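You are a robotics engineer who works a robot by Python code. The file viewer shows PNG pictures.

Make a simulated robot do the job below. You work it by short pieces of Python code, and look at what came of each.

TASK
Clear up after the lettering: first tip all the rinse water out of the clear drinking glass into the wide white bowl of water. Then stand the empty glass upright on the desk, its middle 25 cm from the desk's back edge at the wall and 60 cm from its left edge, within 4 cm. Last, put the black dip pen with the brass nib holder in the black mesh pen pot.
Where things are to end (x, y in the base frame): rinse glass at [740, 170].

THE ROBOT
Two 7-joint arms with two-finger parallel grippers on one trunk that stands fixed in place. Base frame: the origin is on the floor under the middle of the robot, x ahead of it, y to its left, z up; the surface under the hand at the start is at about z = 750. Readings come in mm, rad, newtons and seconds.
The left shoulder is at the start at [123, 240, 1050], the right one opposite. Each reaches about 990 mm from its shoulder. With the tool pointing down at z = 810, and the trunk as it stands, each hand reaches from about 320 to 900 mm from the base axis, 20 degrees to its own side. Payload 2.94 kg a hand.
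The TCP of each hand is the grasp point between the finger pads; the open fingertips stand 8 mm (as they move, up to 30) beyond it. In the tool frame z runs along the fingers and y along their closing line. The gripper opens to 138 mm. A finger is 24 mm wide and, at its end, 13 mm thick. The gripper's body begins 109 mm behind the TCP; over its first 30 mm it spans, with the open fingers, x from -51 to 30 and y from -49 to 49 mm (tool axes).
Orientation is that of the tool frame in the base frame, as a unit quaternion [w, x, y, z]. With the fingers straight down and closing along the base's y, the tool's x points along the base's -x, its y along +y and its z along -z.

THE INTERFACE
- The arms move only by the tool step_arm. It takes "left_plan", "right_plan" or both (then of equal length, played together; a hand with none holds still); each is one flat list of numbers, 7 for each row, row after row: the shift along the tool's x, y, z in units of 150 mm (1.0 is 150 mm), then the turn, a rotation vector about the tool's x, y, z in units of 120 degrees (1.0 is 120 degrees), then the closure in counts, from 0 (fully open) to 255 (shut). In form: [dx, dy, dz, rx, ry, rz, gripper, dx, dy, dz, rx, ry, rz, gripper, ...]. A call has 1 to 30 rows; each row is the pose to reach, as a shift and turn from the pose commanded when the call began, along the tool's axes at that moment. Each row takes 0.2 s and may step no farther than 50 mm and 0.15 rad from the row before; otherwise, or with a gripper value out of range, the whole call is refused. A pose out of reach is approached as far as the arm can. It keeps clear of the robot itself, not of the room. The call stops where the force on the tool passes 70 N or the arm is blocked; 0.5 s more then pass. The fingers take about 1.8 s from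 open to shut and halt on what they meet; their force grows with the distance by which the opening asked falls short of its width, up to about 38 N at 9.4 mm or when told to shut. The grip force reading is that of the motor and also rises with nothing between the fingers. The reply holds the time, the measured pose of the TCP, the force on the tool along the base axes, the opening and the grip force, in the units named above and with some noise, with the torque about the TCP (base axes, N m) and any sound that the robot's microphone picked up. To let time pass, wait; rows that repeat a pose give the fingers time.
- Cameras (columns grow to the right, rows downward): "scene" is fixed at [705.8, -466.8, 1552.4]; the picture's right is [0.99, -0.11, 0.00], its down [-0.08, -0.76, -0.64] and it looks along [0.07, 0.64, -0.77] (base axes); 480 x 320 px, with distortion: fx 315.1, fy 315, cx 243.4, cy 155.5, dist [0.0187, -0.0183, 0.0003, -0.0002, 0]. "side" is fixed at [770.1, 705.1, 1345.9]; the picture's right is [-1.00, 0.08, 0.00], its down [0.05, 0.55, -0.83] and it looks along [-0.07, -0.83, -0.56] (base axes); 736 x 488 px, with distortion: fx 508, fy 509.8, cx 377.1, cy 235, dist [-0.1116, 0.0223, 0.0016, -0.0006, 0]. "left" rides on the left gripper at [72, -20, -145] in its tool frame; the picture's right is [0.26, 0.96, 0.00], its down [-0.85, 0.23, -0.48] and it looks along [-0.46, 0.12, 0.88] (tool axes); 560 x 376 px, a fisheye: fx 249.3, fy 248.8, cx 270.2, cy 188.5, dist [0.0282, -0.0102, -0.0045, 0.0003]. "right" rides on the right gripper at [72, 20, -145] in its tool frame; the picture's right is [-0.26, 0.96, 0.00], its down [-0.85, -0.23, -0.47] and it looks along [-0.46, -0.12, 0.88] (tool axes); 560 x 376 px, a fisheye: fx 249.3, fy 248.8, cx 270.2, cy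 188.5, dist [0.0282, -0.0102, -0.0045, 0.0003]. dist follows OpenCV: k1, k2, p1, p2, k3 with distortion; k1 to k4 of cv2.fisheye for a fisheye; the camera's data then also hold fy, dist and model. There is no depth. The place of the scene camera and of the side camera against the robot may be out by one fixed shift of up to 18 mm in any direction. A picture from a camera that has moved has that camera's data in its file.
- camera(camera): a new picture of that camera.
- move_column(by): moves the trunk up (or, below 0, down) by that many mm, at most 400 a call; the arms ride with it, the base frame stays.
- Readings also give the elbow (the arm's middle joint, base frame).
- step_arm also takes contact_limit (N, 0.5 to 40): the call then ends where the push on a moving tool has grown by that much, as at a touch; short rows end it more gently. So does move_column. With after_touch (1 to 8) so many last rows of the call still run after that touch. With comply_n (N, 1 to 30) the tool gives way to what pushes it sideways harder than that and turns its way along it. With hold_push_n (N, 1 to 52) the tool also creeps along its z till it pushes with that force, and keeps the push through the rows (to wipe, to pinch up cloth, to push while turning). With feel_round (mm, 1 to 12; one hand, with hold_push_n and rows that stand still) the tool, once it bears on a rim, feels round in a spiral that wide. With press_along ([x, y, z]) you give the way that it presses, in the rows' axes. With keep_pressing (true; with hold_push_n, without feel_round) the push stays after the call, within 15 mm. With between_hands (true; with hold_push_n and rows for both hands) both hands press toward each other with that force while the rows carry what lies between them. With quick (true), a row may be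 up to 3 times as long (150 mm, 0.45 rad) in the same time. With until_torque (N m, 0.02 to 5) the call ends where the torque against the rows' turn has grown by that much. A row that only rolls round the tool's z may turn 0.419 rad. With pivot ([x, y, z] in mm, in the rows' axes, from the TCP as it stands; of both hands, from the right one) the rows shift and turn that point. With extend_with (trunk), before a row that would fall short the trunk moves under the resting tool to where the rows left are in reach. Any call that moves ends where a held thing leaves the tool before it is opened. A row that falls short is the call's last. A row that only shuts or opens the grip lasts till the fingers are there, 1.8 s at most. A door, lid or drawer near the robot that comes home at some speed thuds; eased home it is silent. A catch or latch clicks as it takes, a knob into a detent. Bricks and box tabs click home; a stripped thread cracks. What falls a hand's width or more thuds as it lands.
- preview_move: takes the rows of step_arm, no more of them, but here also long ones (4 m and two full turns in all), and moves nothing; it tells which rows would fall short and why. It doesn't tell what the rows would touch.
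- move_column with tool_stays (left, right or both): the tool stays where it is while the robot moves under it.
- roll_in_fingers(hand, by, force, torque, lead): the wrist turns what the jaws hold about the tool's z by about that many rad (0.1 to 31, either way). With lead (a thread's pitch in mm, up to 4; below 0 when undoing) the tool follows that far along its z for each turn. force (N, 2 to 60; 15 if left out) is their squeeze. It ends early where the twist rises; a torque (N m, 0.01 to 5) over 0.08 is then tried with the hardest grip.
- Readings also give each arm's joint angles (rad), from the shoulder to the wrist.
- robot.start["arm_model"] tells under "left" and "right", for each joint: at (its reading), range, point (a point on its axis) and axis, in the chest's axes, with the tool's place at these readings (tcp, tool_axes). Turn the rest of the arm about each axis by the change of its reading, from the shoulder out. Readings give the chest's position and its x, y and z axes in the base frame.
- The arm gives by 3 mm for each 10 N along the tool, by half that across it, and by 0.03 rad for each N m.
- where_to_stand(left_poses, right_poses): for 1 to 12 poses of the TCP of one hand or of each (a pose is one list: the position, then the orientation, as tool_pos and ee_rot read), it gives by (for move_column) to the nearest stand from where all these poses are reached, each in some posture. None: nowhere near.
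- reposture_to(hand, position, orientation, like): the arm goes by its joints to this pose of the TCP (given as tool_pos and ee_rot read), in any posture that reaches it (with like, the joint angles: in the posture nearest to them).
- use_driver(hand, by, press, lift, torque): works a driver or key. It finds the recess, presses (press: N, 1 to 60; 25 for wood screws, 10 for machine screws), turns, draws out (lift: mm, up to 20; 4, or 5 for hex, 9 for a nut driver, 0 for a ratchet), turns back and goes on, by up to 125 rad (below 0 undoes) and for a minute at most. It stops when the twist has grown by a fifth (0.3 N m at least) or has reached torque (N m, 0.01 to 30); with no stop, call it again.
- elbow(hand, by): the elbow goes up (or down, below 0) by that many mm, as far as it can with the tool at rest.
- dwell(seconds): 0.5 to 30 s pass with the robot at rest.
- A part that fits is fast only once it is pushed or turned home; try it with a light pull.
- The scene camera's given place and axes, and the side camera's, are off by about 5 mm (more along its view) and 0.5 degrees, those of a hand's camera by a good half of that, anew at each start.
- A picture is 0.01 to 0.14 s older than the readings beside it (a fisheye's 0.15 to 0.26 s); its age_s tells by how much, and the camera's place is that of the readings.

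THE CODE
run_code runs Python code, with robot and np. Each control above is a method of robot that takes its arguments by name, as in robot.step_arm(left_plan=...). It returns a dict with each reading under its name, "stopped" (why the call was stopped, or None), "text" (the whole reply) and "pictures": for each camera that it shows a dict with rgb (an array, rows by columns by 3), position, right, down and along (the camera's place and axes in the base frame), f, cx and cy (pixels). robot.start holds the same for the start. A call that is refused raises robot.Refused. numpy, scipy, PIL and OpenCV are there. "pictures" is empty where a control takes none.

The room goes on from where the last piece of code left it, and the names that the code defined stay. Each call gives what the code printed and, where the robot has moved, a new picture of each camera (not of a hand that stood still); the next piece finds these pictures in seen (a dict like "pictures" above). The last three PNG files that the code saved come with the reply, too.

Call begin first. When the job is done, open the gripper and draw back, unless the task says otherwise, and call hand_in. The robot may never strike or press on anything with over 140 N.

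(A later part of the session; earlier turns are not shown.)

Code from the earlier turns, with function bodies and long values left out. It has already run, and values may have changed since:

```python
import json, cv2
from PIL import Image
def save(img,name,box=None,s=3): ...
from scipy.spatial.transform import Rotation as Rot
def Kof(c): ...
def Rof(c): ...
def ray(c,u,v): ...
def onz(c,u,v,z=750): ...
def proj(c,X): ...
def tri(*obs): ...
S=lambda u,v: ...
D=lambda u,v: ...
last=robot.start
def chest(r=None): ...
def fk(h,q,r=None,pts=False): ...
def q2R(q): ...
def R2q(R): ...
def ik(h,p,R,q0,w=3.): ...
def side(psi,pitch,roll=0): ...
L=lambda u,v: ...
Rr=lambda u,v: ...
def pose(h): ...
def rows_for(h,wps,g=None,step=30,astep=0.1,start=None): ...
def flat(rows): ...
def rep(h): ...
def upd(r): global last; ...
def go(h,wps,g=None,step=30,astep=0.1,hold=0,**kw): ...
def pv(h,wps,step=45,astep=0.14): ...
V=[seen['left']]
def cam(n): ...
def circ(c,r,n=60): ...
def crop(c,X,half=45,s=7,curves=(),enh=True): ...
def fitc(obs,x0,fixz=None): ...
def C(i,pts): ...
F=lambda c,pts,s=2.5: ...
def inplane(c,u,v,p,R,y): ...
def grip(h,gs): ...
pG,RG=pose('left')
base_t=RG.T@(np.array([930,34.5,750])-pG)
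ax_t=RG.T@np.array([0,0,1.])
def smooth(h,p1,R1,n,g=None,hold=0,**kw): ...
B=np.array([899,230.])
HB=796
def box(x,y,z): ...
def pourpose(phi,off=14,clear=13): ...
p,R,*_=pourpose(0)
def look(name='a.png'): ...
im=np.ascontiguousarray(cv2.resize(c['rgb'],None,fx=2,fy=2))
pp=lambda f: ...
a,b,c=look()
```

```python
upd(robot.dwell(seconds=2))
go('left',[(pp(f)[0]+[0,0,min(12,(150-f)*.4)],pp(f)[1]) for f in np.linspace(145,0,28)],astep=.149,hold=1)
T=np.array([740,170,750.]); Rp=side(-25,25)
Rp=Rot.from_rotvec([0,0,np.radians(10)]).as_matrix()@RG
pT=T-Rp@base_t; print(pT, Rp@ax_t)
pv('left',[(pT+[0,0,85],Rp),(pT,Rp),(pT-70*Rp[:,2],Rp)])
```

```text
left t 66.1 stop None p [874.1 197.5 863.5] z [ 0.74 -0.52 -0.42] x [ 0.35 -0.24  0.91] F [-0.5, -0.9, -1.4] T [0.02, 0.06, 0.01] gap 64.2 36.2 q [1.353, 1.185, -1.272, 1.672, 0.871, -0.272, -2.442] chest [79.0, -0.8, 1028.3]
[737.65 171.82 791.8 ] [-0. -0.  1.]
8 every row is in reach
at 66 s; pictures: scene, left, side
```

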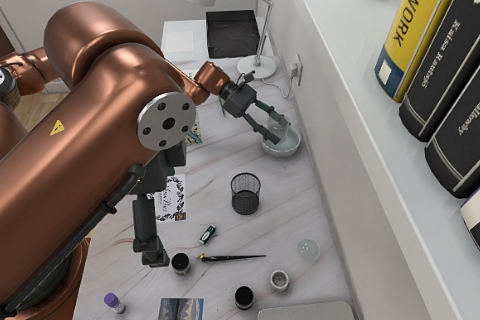

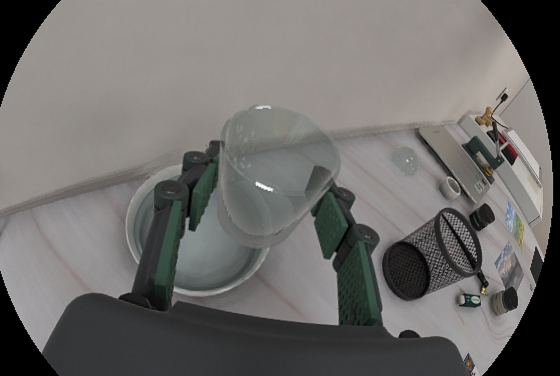

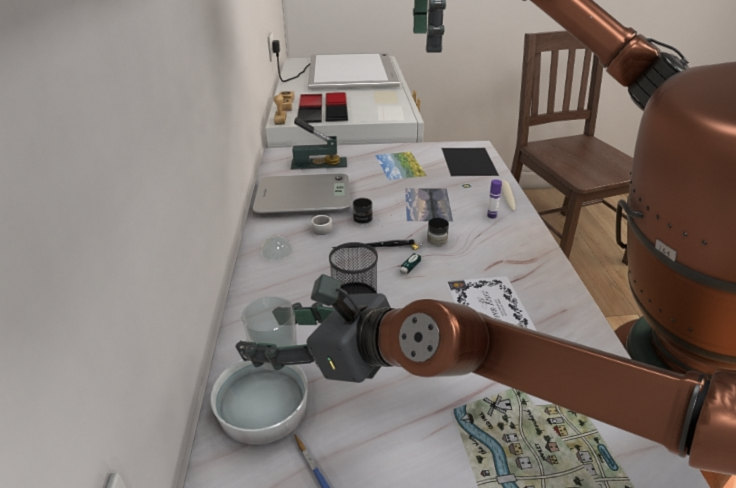

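```python
print(last['left_elbow'])
smooth('left',pT+[0,0,75],Rp,12); print(last['left_elbow'])
smooth('left',pT+[0,0,14],Rp,8,hold=1); print(last['left_elbow'])
upd(robot.dwell(seconds=1)); rep('left')
```

```text
[379.5, 513.9, 1014.3]
left t 68.8 stop None p [737.9 171.7 866.5] z [ 0.82 -0.38 -0.42] x [ 0.38 -0.18  0.91] F [0.5, 0.3, -1.8] T [0.0, -0.01, -0.04] gap 64.2 36.3 q [0.955, 1.223, -0.918, 2.175, 0.298, -0.763, -1.984] chest [77.9, 0.3, 1029.3]
[315.4, 551.1, 947.9]
left t 70.9 stop None p [736.7 171.5 805.9] z [ 0.82 -0.38 -0.42] x [ 0.38 -0.18  0.91] F [0.4, 0.5, -0.6] T [-0.01, 0.0, 0.04] gap 64.2 36.8 q [0.843, 1.147, -0.93, 2.101, 0.143, -0.702, -1.962] chest [78.0, 0.2, 1029.3]
[304.9, 547.6, 908.9]
left t 71.9 stop None p [736.8 171.5 806.2] z [ 0.82 -0.38 -0.42] x [ 0.38 -0.18  0.91] F [0.5, -0.1, -1.5] T [0.01, 0.0, 0.04] gap 64.2 36.4 q [0.843, 1.147, -0.93, 2.101, 0.143, -0.702, -1.962] chest [78.0, 0.3, 1029.3]
at 72 s; pictures: scene, left, side
```

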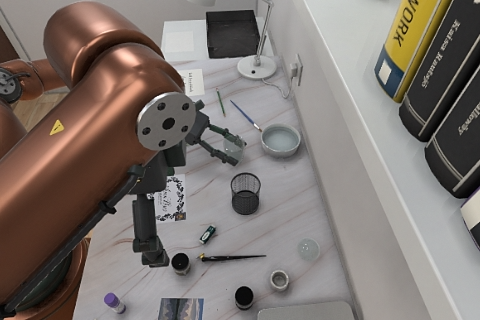

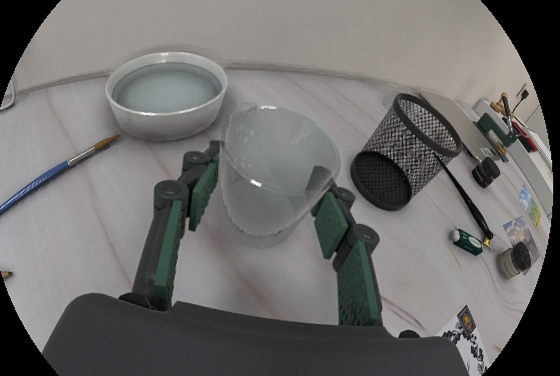

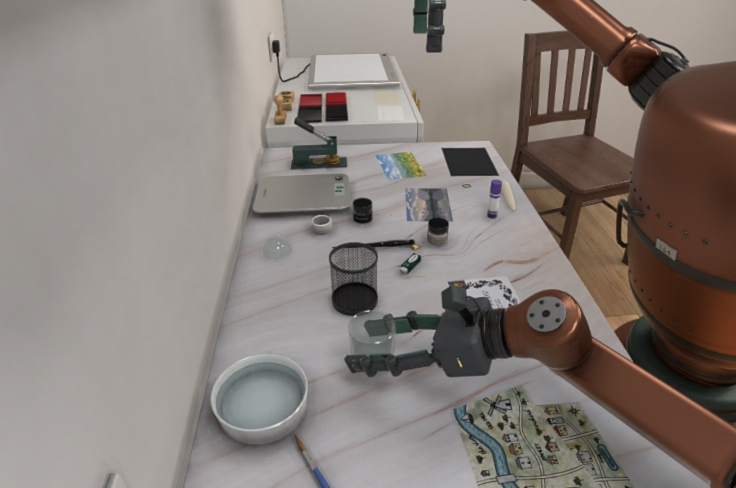

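```python
go('left',[(pT+[0,0,-5],Rp)],step=1.5,contact_limit=3)
upd(robot.dwell(seconds=1)); rep('left')
```

```text
left t 75.0 stop stopped in row 13 (left hand): the force on the tool changed by as much as was asked; the commanded pose now lies on the row's line, as far along as the tool got p [738.8 172.9 790.4] z [ 0.83 -0.38 -0.42] x [ 0.38 -0.17  0.91] F [-0.6, 0.2, -0.7] T [0.03, 0.03, -0.04] gap 64.2 36.8 q [0.813, 1.121, -0.92, 2.08, 0.11, -0.695, -1.957] chest [78.5, 0.1, 1028.2]
left t 76.0 stop None p [736.9 171.8 791.6] z [ 0.83 -0.38 -0.42] x [ 0.38 -0.17  0.91] F [1.2, -0.3, 1.1] T [0.04, -0.04, 0.02] gap 64.2 36.1 q [0.813, 1.119, -0.922, 2.08, 0.106, -0.696, -1.957] chest [78.3, 0.1, 1028.3]
at 76 s; pictures: scene, left, side
```

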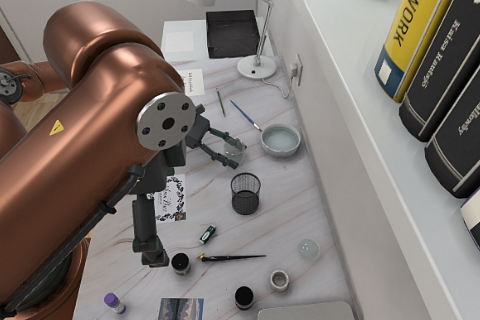

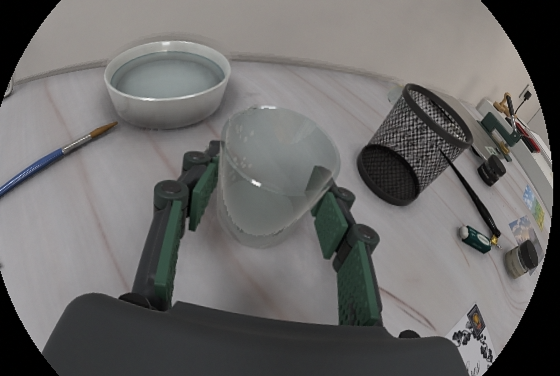

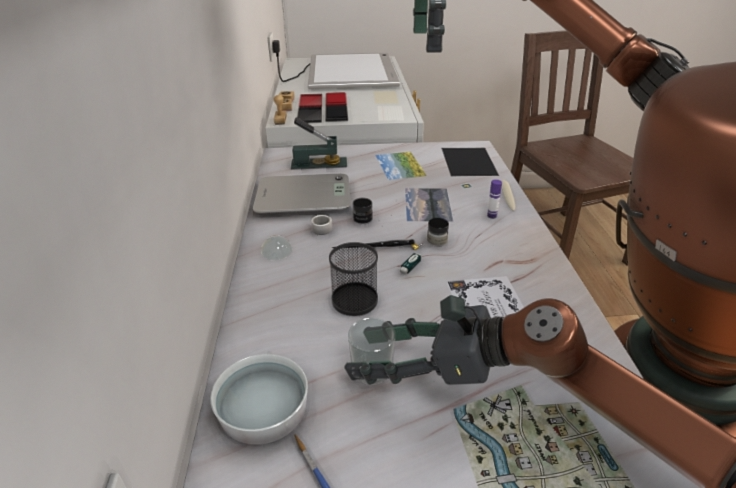

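```python
grip('left',[145,135,125,110,90,70,70])
p,R=pose('left')
go('left',[(p-50*R[:,2]+[0,0,10],R),(p-80*R[:,2]+[0,0,110],R)],step=15,hold=2); print(last['left_elbow'])
upd(robot.dwell(seconds=.6))
c=cam('left');V.append(c)
Image.fromarray(crop(c,[740,170,790],half=80,s=5,curves=[circ([740,170,825],34),circ([740,170,750],29.5)],enh=False)[0]).save('a.png')
```

```text
left t 78.3 stop None p [736.8 172.  791.4] z [ 0.82 -0.38 -0.42] x [ 0.39 -0.17  0.91] F [0.1, 0.1, -0.1] T [-0.01, 0.0, -0.01] gap 99.7 0.2 q [0.82, 1.124, -0.925, 2.082, 0.119, -0.698, -1.958] chest [78.4, 0.2, 1028.3]
left t 81.3 stop None p [671.8 202.5 935.4] z [ 0.82 -0.38 -0.42] x [ 0.39 -0.17  0.91] F [-0.1, 0.0, 0.6] T [0.03, -0.03, -0.06] gap 99.7 0.0 q [0.942, 1.497, -0.82, 2.417, 0.429, -0.777, -1.895] chest [78.5, 0.2, 1028.2]
[260.4, 594.6, 1024.4]
at 82 s; pictures: scene, left, side, a.png
```

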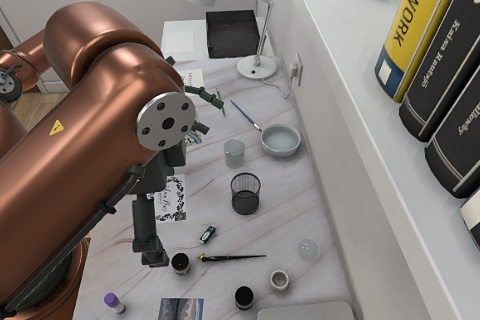

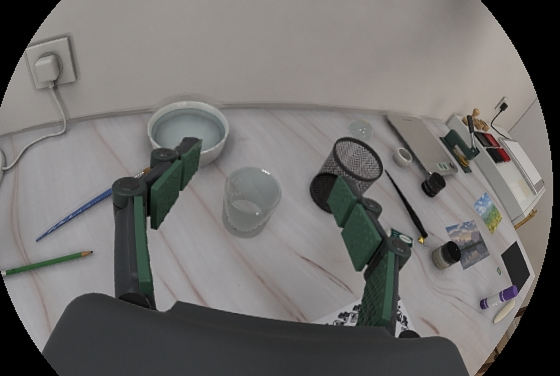

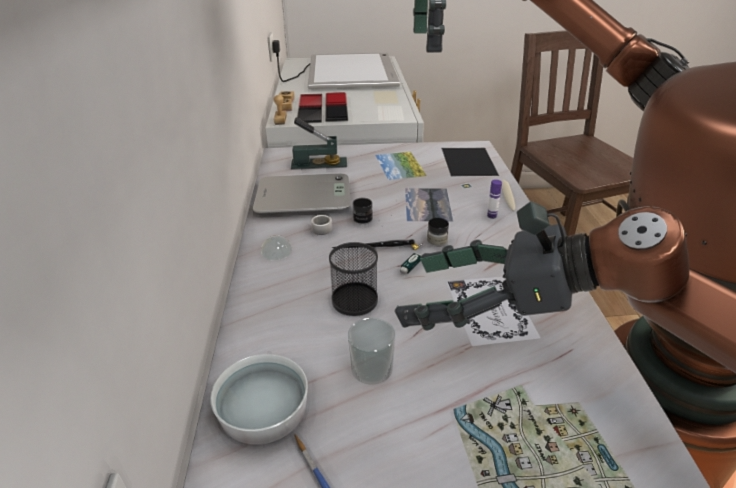

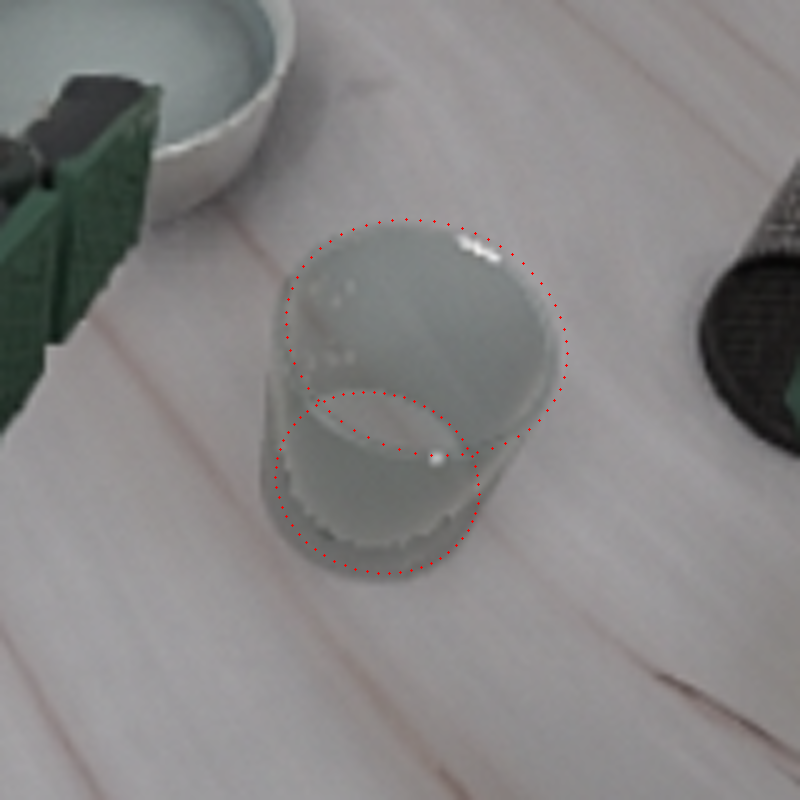

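```python
go('left',[([640,290,990],side(-35,28))],hold=1)
Rd=side(180,90)
go('right',[([660,-150,900],Rd)],g=150,hold=2); print(last['right_elbow'])
upd(robot.dwell(seconds=.8))
c=cam('right');W=[c]
im,m=crop(c,[700,-150,755],half=110,s=5,enh=False);print(m);Image.fromarray(im).save('a.png')
```

```text
left t 83.3 stop None p [639.7 290.1 989.1] z [ 0.73 -0.5  -0.47] x [ 0.38 -0.27  0.88] F [-0.9, -0.1, -0.1] T [-0.02, 0.01, -0.01] gap 99.7 0.1 q [0.983, 1.981, -0.805, 2.384, 1.237, -0.246, -2.508] chest [78.4, 0.2, 1028.2]
right t 85.7 stop None p [ 658.2 -150.5  900.8] z [ 0. -0. -1.] x [-1.  0. -0.] F [0.3, 1.1, 0.5] T [-0.03, -0.02, 0.02] gap 56.5 0.2 q [1.95, 1.012, -1.524, 1.398, -1.26, 1.545, -2.365] chest [78.1, 0.1, 1029.0]
[436.7, -416.9, 1158.5]
(168, 46, 5)
at 87 s; pictures: scene, right, left, side, a.png
```

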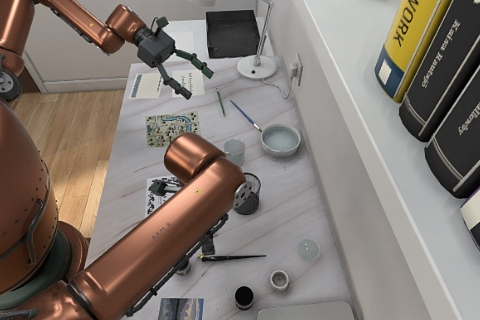

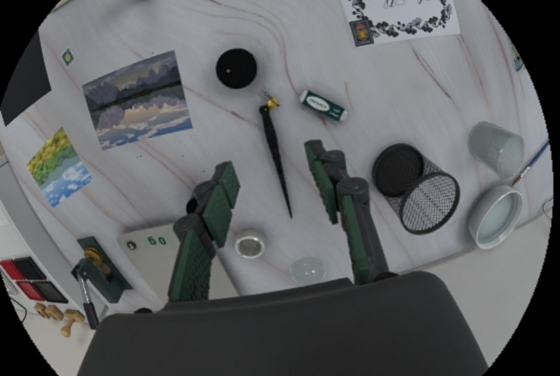

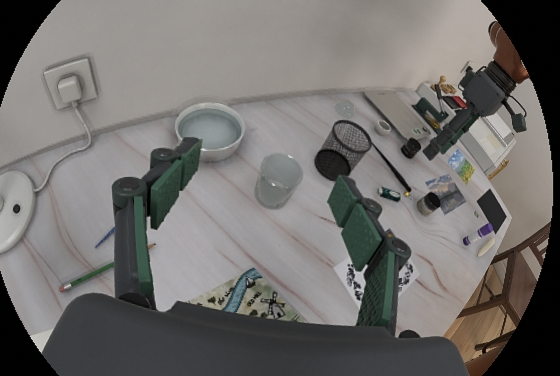

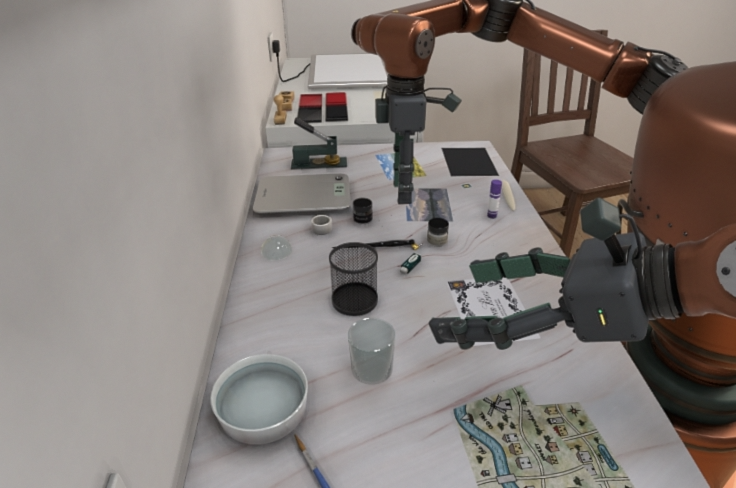

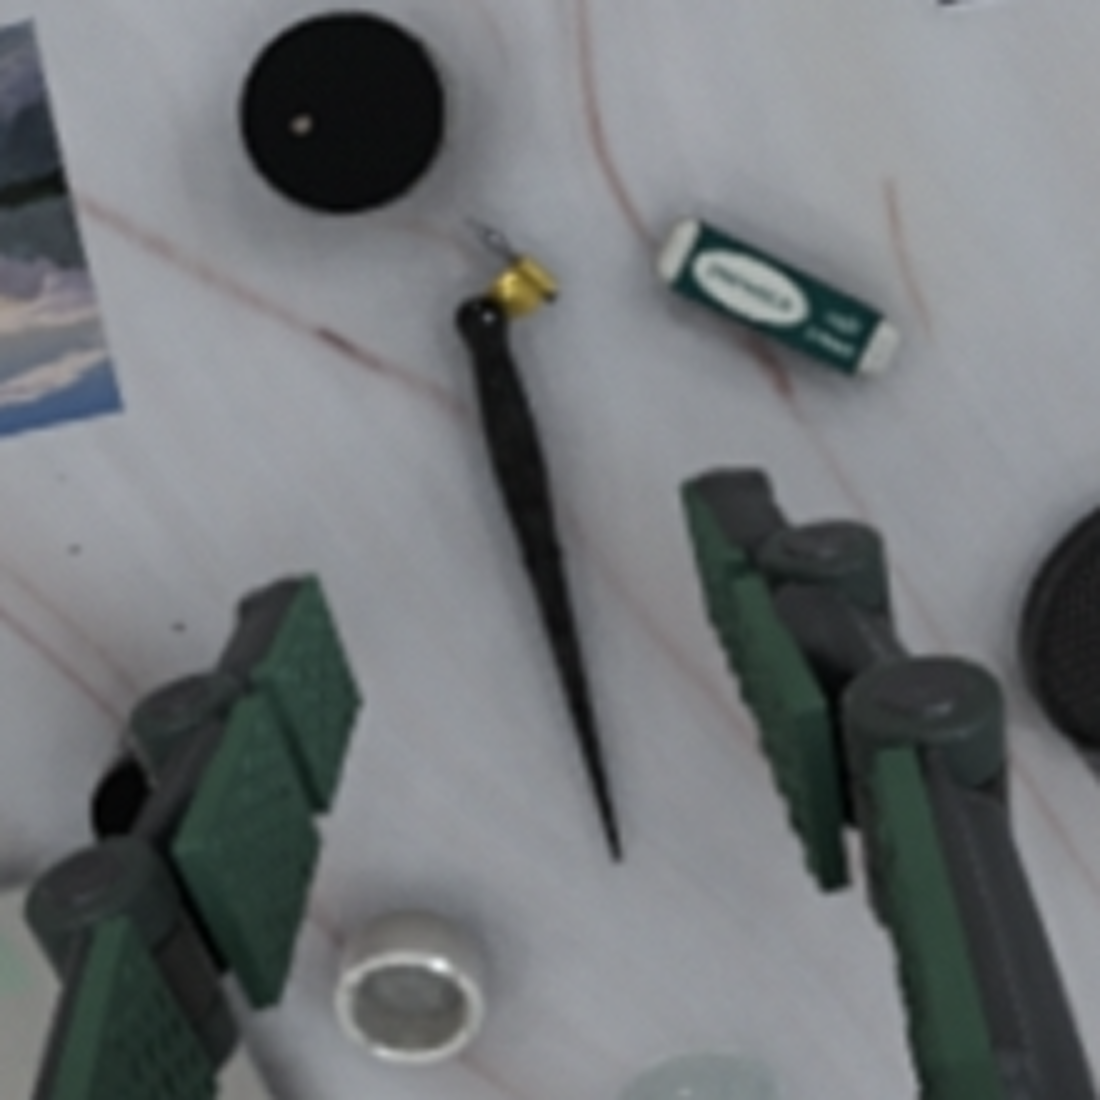

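```python
def X(c,m,u,v): return (c,m[0]+(u+.5)/m[2]-.5,m[1]+(v+.5)/m[2]-.5)
for n,(u,v) in dict(head=(482,318),neck=(491,358),thick=(513,450),mid=(545,570),tail=(619,862),nib=(468,218),brass=(525,285),tl=(486,456),tr=(540,443)).items():
    print(n,onz(*X(c,m,u,v),756))
print(tri(X(c,m,619,862),L(182,334),Rr(804,420)),tri(X(c,m,525,285),L(196,167),Rr(785,244)))
p,R=pose('right')
print('pad corners',inplane(*X(c,m,316,576),p,R,-28.25),inplane(*X(c,m,362,700),p,R,-28.25),inplane(*X(c,m,683,488),p,R,28.25))
def inx(c,u,v,p,R,x):
    o,d=ray(c,u,v); o=R.T@(o-p); d=R.T@d; return o+d*(x-o[0])/d[0]
print(inx(*X(c,m,316,576),p,R,11),inx(*X(c,m,683,488),p,R,11))
```

```text
head [ 636.69 -151.61  756.  ]
neck [ 646.55 -152.18  756.  ]
thick [ 669.9  -153.18  756.  ]
mid [ 702.28 -153.67  756.  ]
tail [ 794.34 -155.66  756.  ]
nib [ 613.07 -148.32  756.  ]
brass [ 631.73 -139.92  756.  ]
tl [ 669.65 -159.87  756.  ]
tr [ 669.89 -146.44  756.  ]
(array([ 797.37, -156.84,  754.35]), [1.8, 2.2, 0.8]) (array([ 631.03, -141.06,  758.14]), [1.3, 1.5, 2.1])
pad corners [  9.71 -28.25  30.44] [-12.95 -28.25  31.04] [14.45 28.25 14.47]
[ 11.   -27.22  26.65] [11.   28.78 24.43]
at 87 s; pictures: none, as the robot has not moved
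```

```python
Rpen=side(180-1.7,90)
go('right',[([664,-153.5,815],Rpen)],g=196,step=15,hold=3)
upd(robot.dwell(seconds=.8)); rep('right')
c=cam('right');W.append(c)
ax=np.linspace([632,-151.4,756.5],[797,-156.5,754],20)
im,m=crop(c,[690,-153,755],half=110,s=5,enh=False,curves=[ax]);print(m);Image.fromarray(im).save('a.png')
```

```text
right t 88.4 stop None p [ 664.7 -153.5  816.3] z [-0. -0. -1.] x [-1.    0.02  0.  ] F [0.0, -0.6, -0.2] T [0.0, 0.0, 0.02] gap 31.6 0.1 q [1.829, 0.983, -1.546, 1.412, -1.335, 1.426, -2.33] chest [78.3, 0.1, 1029.0]
right t 89.2 stop None p [ 664.7 -153.5  816.3] z [-0. -0. -1.] x [-1.    0.02  0.  ] F [-1.0, -0.2, -0.5] T [-0.02, 0.0, 0.0] gap 31.6 0.0 q [1.829, 0.983, -1.546, 1.412, -1.335, 1.426, -2.33] chest [78.4, 0.2, 1028.9]
(168, 65, 5)
at 89 s; pictures: scene, right, side, a.png
```

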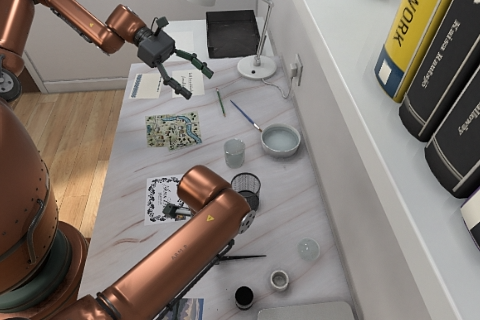

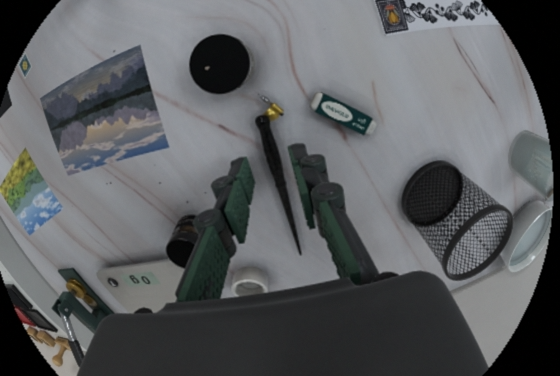

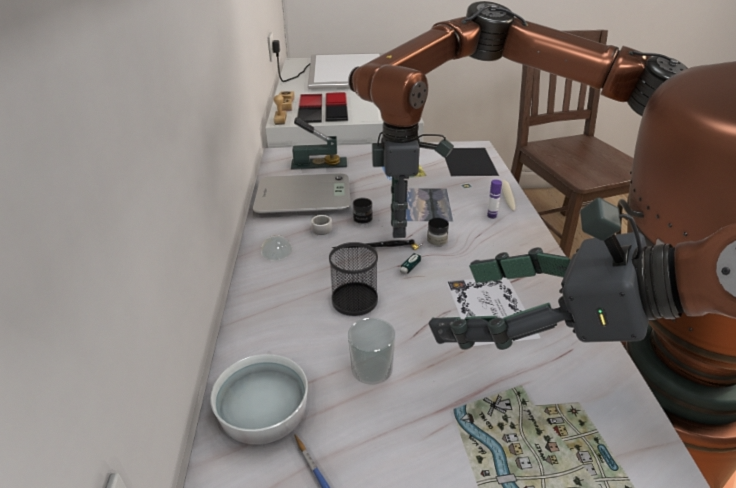

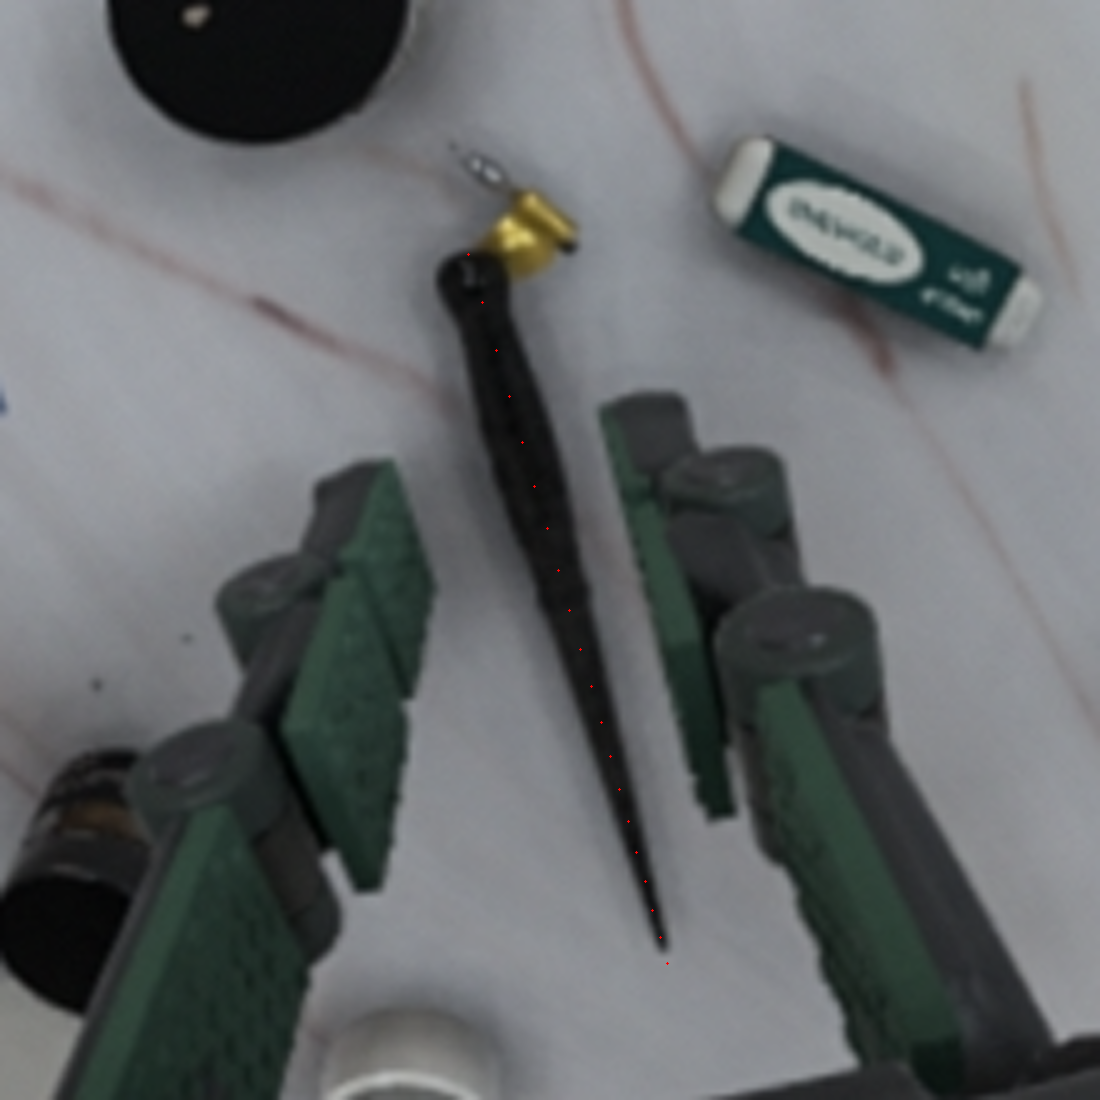

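```python
go('right',[([665,-153.5,788],Rpen)],step=8,hold=1,contact_limit=4)
go('right',[([665,-153.5,774],Rpen)],step=1,contact_limit=3)
upd(robot.dwell(seconds=.8)); rep('right')
```

```text
right t 90.8 stop None p [ 665.7 -151.8  786.2] z [-0.  0. -1.] x [-1.    0.04  0.  ] F [-0.5, -0.2, 0.0] T [0.01, -0.02, 0.04] gap 31.6 0.1 q [1.785, 0.972, -1.552, 1.414, -1.36, 1.381, -2.318] chest [78.5, 0.2, 1028.9]
right t 93.2 stop stopped in row 10 (right hand): the force on the tool changed by as much as was asked; the commanded pose now lies on the row's line, as far along as the tool got p [ 664.7 -153.2  779.9] z [-0. -0. -1.] x [-1.    0.03  0.  ] F [-0.7, -0.5, 2.0] T [-0.02, 0.03, -0.02] gap 31.1 0.1 q [1.778, 0.965, -1.555, 1.41, -1.368, 1.379, -2.325] chest [78.2, 0.1, 1028.9]
right t 94.0 stop None p [ 664.2 -152.8  780. ] z [-0. -0. -1.] x [-1.    0.03  0.  ] F [0.9, 0.1, 1.4] T [0.0, -0.05, -0.02] gap 31.6 0.1 q [1.778, 0.965, -1.555, 1.414, -1.37, 1.377, -2.321] chest [78.3, 0.2, 1028.9]
at 94 s; pictures: scene, right, side
```

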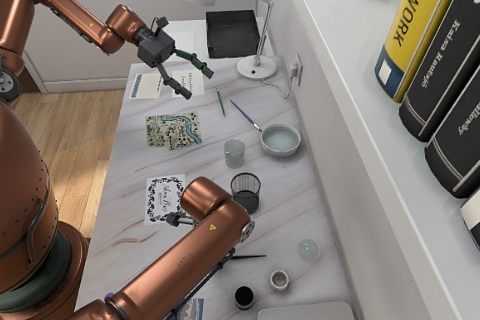

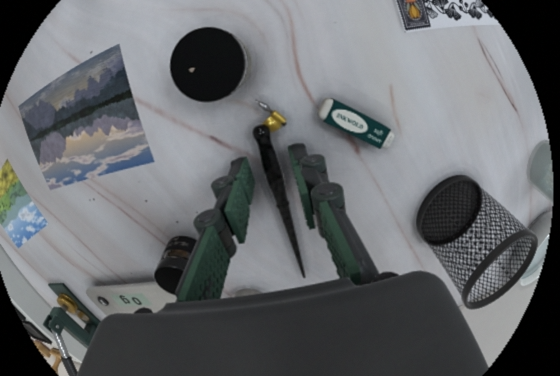

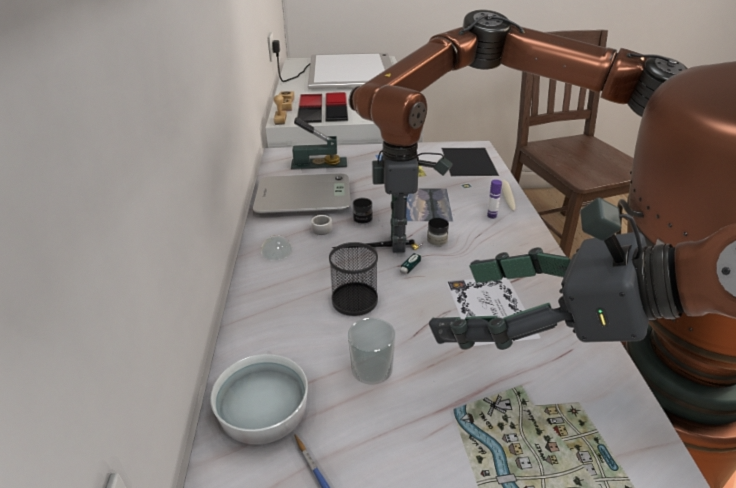

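```python
p,R=pose('right')
go('right',[(p+[0,0,1.7],R)],hold=1)
grip('right',[210,220,226,232,238,243,243,243])
upd(robot.dwell(seconds=.6)); rep('right')
pP,RP=pose('right'); cP=cam('right')
smooth('right',pP+[0,0,60],RP,8,hold=1)
upd(robot.dwell(seconds=.6)); rep('right')
c=cam('right')
Image.fromarray(np.hstack([cv2.resize(k['rgb'][70:310,190:370],None,fx=4,fy=4,interpolation=cv2.INTER_CUBIC) for k in (cP,c)])).save('a.png')
```

```text
right t 94.6 stop None p [ 664.9 -154.3  781.6] z [-0. -0. -1.] x [-1.    0.03  0.  ] F [0.3, -0.4, 0.3] T [-0.01, 0.0, -0.04] gap 31.6 0.0 q [1.78, 0.969, -1.553, 1.412, -1.368, 1.381, -2.325] chest [78.3, 0.2, 1028.9]
right t 97.0 stop None p [ 664.4 -154.3  781.9] z [ 0.  0. -1.] x [-1.    0.03 -0.  ] F [1.0, -0.1, 0.7] T [0.0, -0.05, -0.02] gap 13.4 22.1 q [1.778, 0.976, -1.552, 1.424, -1.372, 1.372, -2.32] chest [78.3, 0.2, 1028.9]
right t 97.6 stop None p [ 664.4 -154.3  781.9] z [ 0.  0. -1.] x [-1.    0.03 -0.  ] F [0.1, -0.3, 0.4] T [0.02, -0.02, -0.01] gap 13.4 21.7 q [1.778, 0.976, -1.552, 1.424, -1.372, 1.372, -2.32] chest [78.3, 0.2, 1028.9]
right t 99.7 stop None p [ 664.7 -152.6  842.2] z [ 0.01  0.   -1.  ] x [-1.    0.03 -0.01] F [0.1, -0.7, -0.1] T [-0.04, -0.03, -0.06] gap 13.4 21.4 q [1.848, 0.998, -1.51, 1.414, -1.328, 1.468, -2.33] chest [78.3, 0.2, 1028.9]
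right t 100.3 stop None p [ 664.7 -152.5  841.8] z [ 0.  0. -1.] x [-1.    0.03 -0.  ] F [-0.1, 0.3, 0.0] T [0.03, -0.01, -0.03] gap 13.4 21.5 q [1.848, 0.998, -1.51, 1.414, -1.328, 1.468, -2.33] chest [78.4, 0.2, 1028.9]
at 100 s; pictures: scene, right, side, a.png
```

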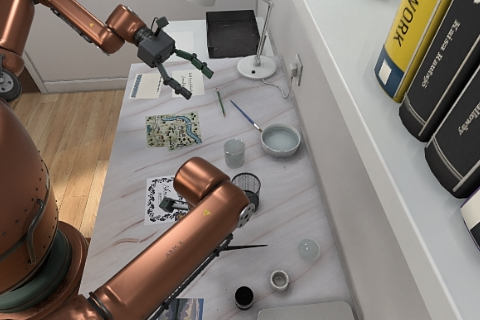

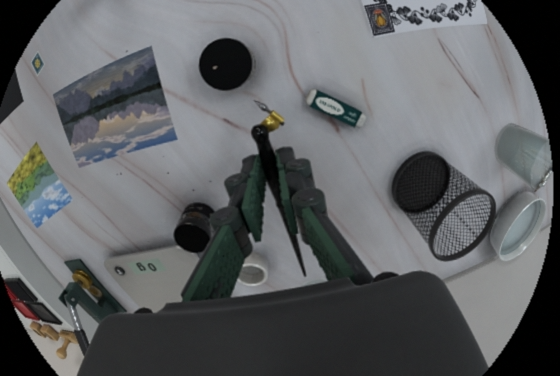

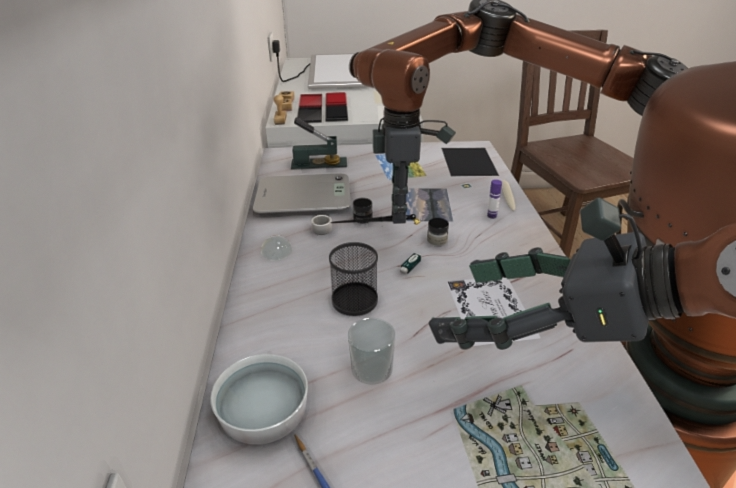

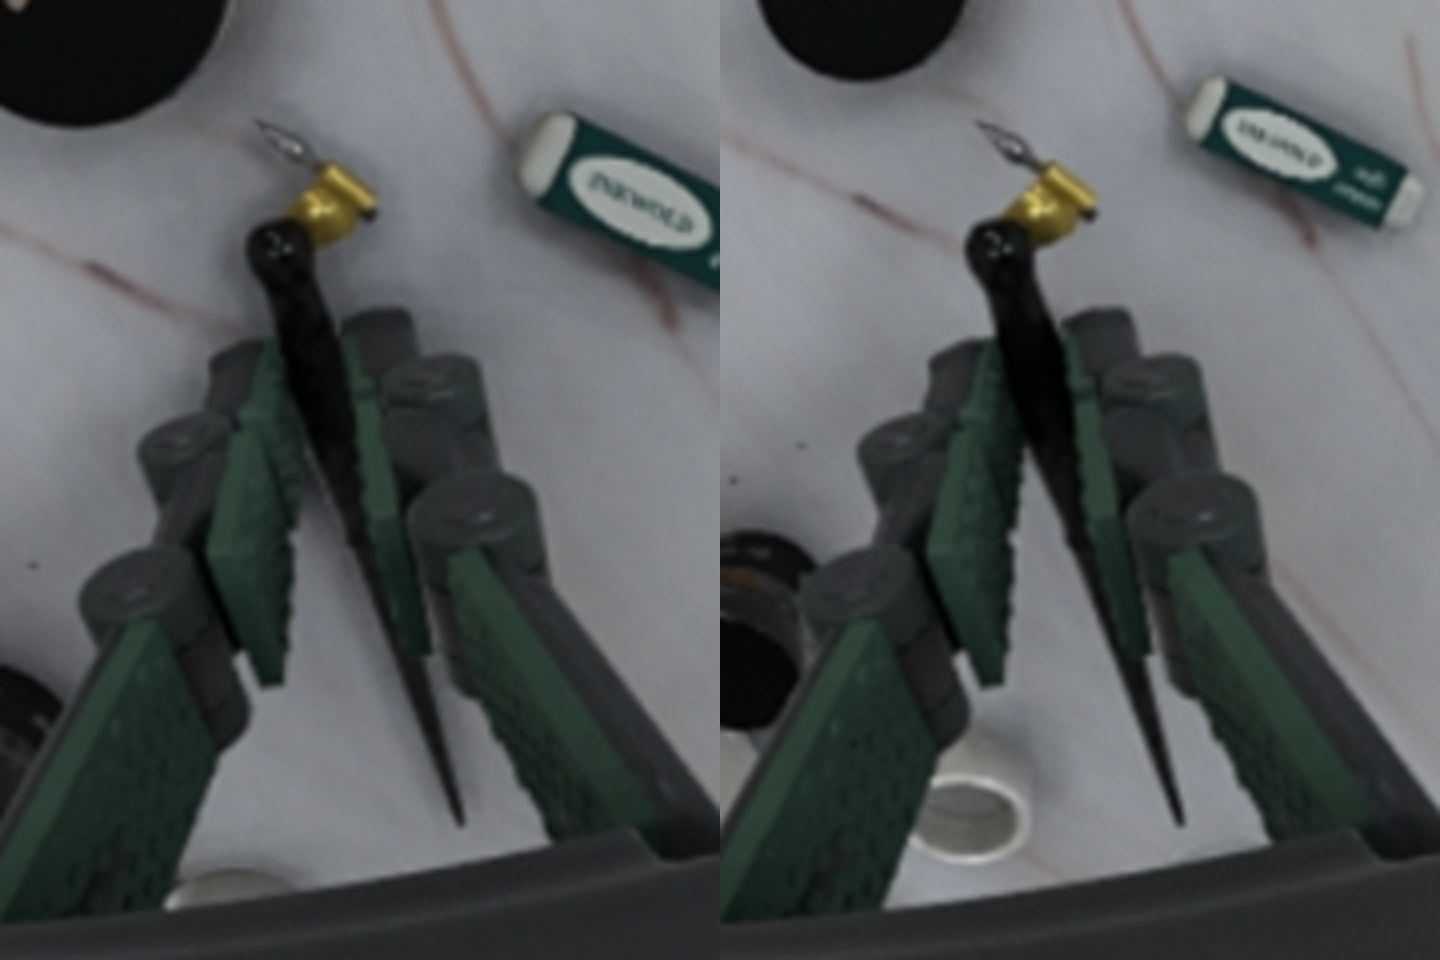

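```python
tail_t=RP.T@(onz(cP,190+(461+.5)/4-.5,70+(826+.5)/4-.5,755.5)-pP); print(tail_t)
Cp=np.array([761,8.]); AZ=55; hh=np.array([np.cos(np.radians(AZ)),np.sin(np.radians(AZ))])
def penpose(s,z,lam): 
    R=side(AZ,lam); return np.r_[Cp+s*hh,z]-R@tail_t,R
path=[([665,-150,960],side(178,90)),([680,-130,1010],side(100,80)),([700,-90,1030],side(AZ,50)),penpose(-5,880,20)]
print(path[-1][0])
pv('right',path+[penpose(-30,758,20),penpose(-31,758,31)],step=100,astep=.2)
```

```text
[-128.15    2.94   26.92]
[ 766.35   20.77 1009.62]
20 every row is in reach
at 100 s; pictures: scene, side
```

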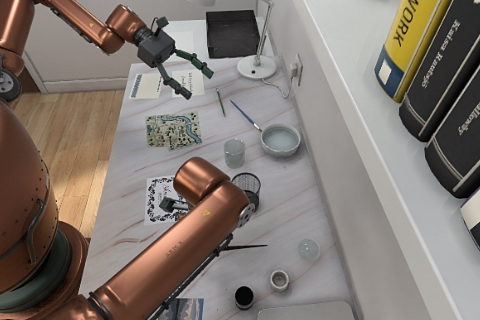

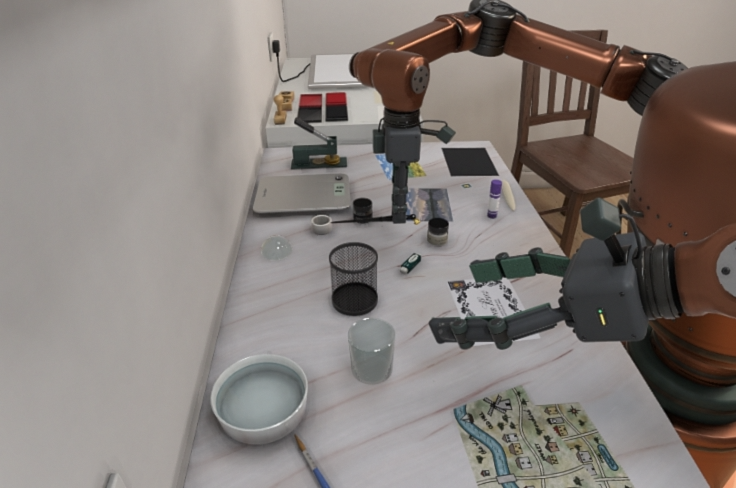

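```python
go('right',path[:3],step=25,astep=.11); print(last['right_elbow'])
go('right',path[3:],step=15,astep=.06,hold=2); print(last['right_elbow'])
upd(robot.dwell(seconds=.8)); rep('right')
def penlook():
    p,R=pose('right'); tl=p+R@tail_t; print('tail',tl)
    cs=[cam(n) for n in ('right','left','side')]
    cv=[circ([*Cp,846],42,40),circ([*Cp,752],42,40),tl[None]]
    ims=[crop(k,[761,8,850],half=hf,s=sc_,curves=cv,enh=False)[0] for k,hf,sc_ in zip(cs,(100,60,75),(3,5,4))]
    Image.fromarray(np.hstack(ims)).save('a.png'); return cs
cs=penlook()
```

```text
right t 106.2 stop None p [ 702.   -89.8 1029.9] z [ 0.37  0.52 -0.77] x [0.44 0.63 0.64] F [-0.4, 0.9, 0.9] T [0.01, 0.03, 0.0] gap 13.4 21.8 q [1.998, 1.253, -1.477, 1.573, -1.052, 0.969, -0.258] chest [78.5, 0.1, 1028.5]
[377.5, -483.0, 1181.1]
right t 108.9 stop None p [ 763.9   20.7 1008. ] z [ 0.53  0.77 -0.35] x [0.2  0.28 0.94] F [0.0, 0.1, 0.0] T [0.03, 0.0, -0.02] gap 13.4 20.8 q [1.71, 1.089, -1.363, 1.587, -1.098, 0.307, -0.347] chest [78.6, 0.9, 1029.4]
[425.8, -458.3, 1095.4]
right t 109.7 stop None p [ 764.    20.6 1008. ] z [ 0.53  0.77 -0.35] x [0.2  0.28 0.94] F [-0.6, 0.0, 0.3] T [-0.02, -0.03, 0.01] gap 13.4 21.5 q [1.71, 1.089, -1.363, 1.587, -1.096, 0.309, -0.347] chest [78.7, 0.9, 1029.3]
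tail [754.88   3.35 878.49]
at 110 s; pictures: scene, right, side, a.png
```

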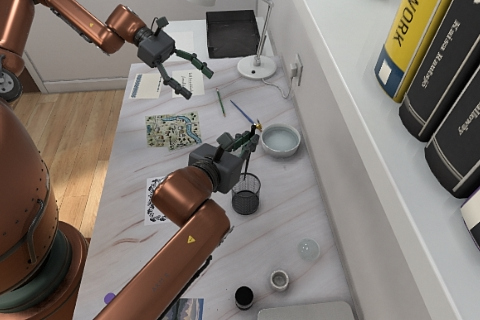

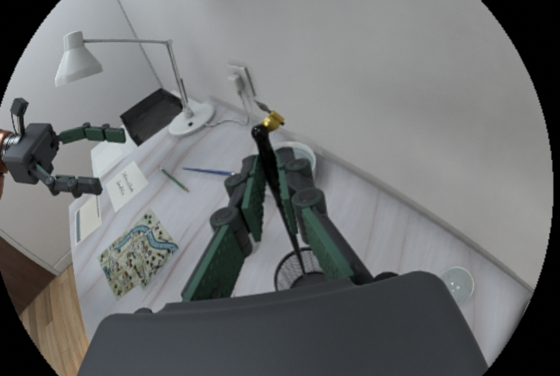

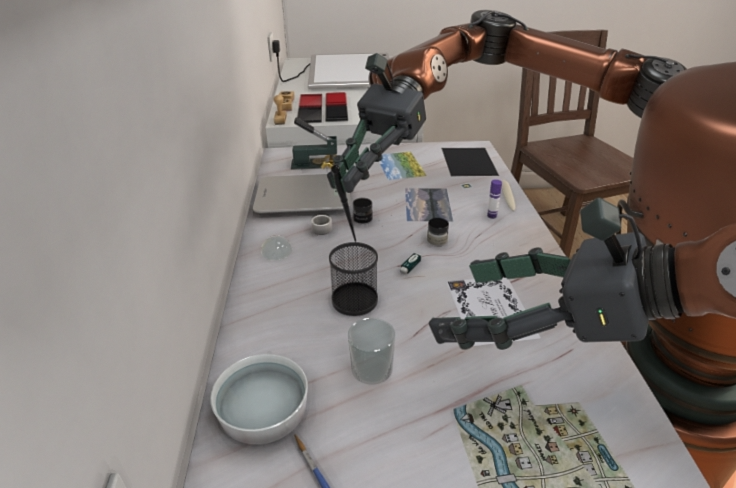

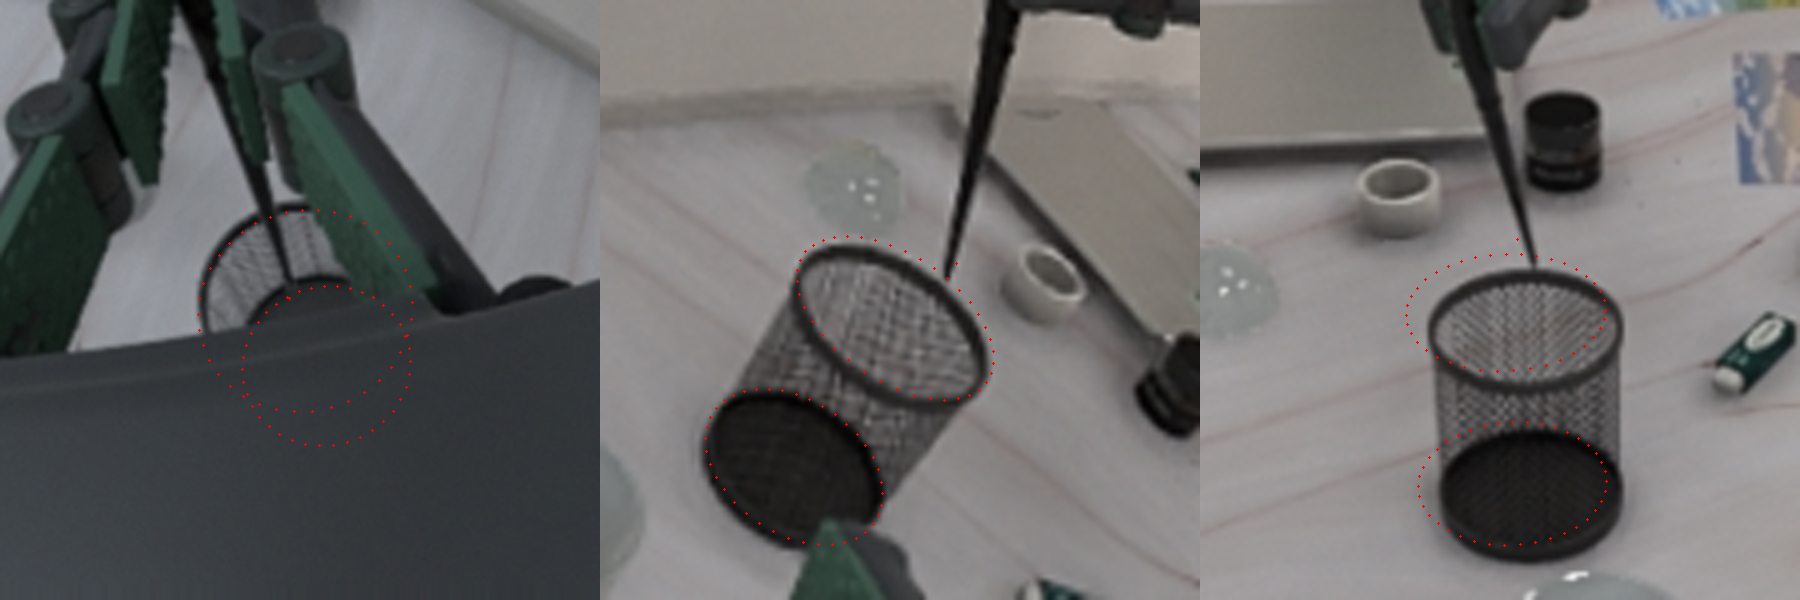

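```python
tail_t=np.array([-132,2.9,26.9]); Cp=np.array([761,10.5])
go('right',[penpose(-8,840,20),penpose(-20,790,22),penpose(-27,764,28)],step=8,astep=.03,hold=1,contact_limit=3)
upd(robot.dwell(seconds=.8)); rep('right')
cs=penlook()
```

```text
right t 114.8 stop None p [766.4  21.1 894.4] z [ 0.51  0.72 -0.46] x [0.26 0.38 0.89] F [0.3, -0.2, 0.0] T [-0.01, -0.03, 0.01] gap 13.4 21.3 q [1.656, 1.019, -1.475, 1.546, -1.187, 0.284, -0.328] chest [78.7, 0.9, 1029.3]
right t 115.6 stop None p [766.2  21.2 894.6] z [ 0.51  0.72 -0.46] x [0.26 0.38 0.89] F [0.7, 0.8, 0.1] T [-0.01, -0.03, 0.03] gap 13.4 21.5 q [1.658, 1.019, -1.475, 1.546, -1.187, 0.284, -0.326] chest [78.7, 0.9, 1029.3]
tail [747.75 -11.64 765.23]
at 116 s; pictures: scene, right, side, a.png
```

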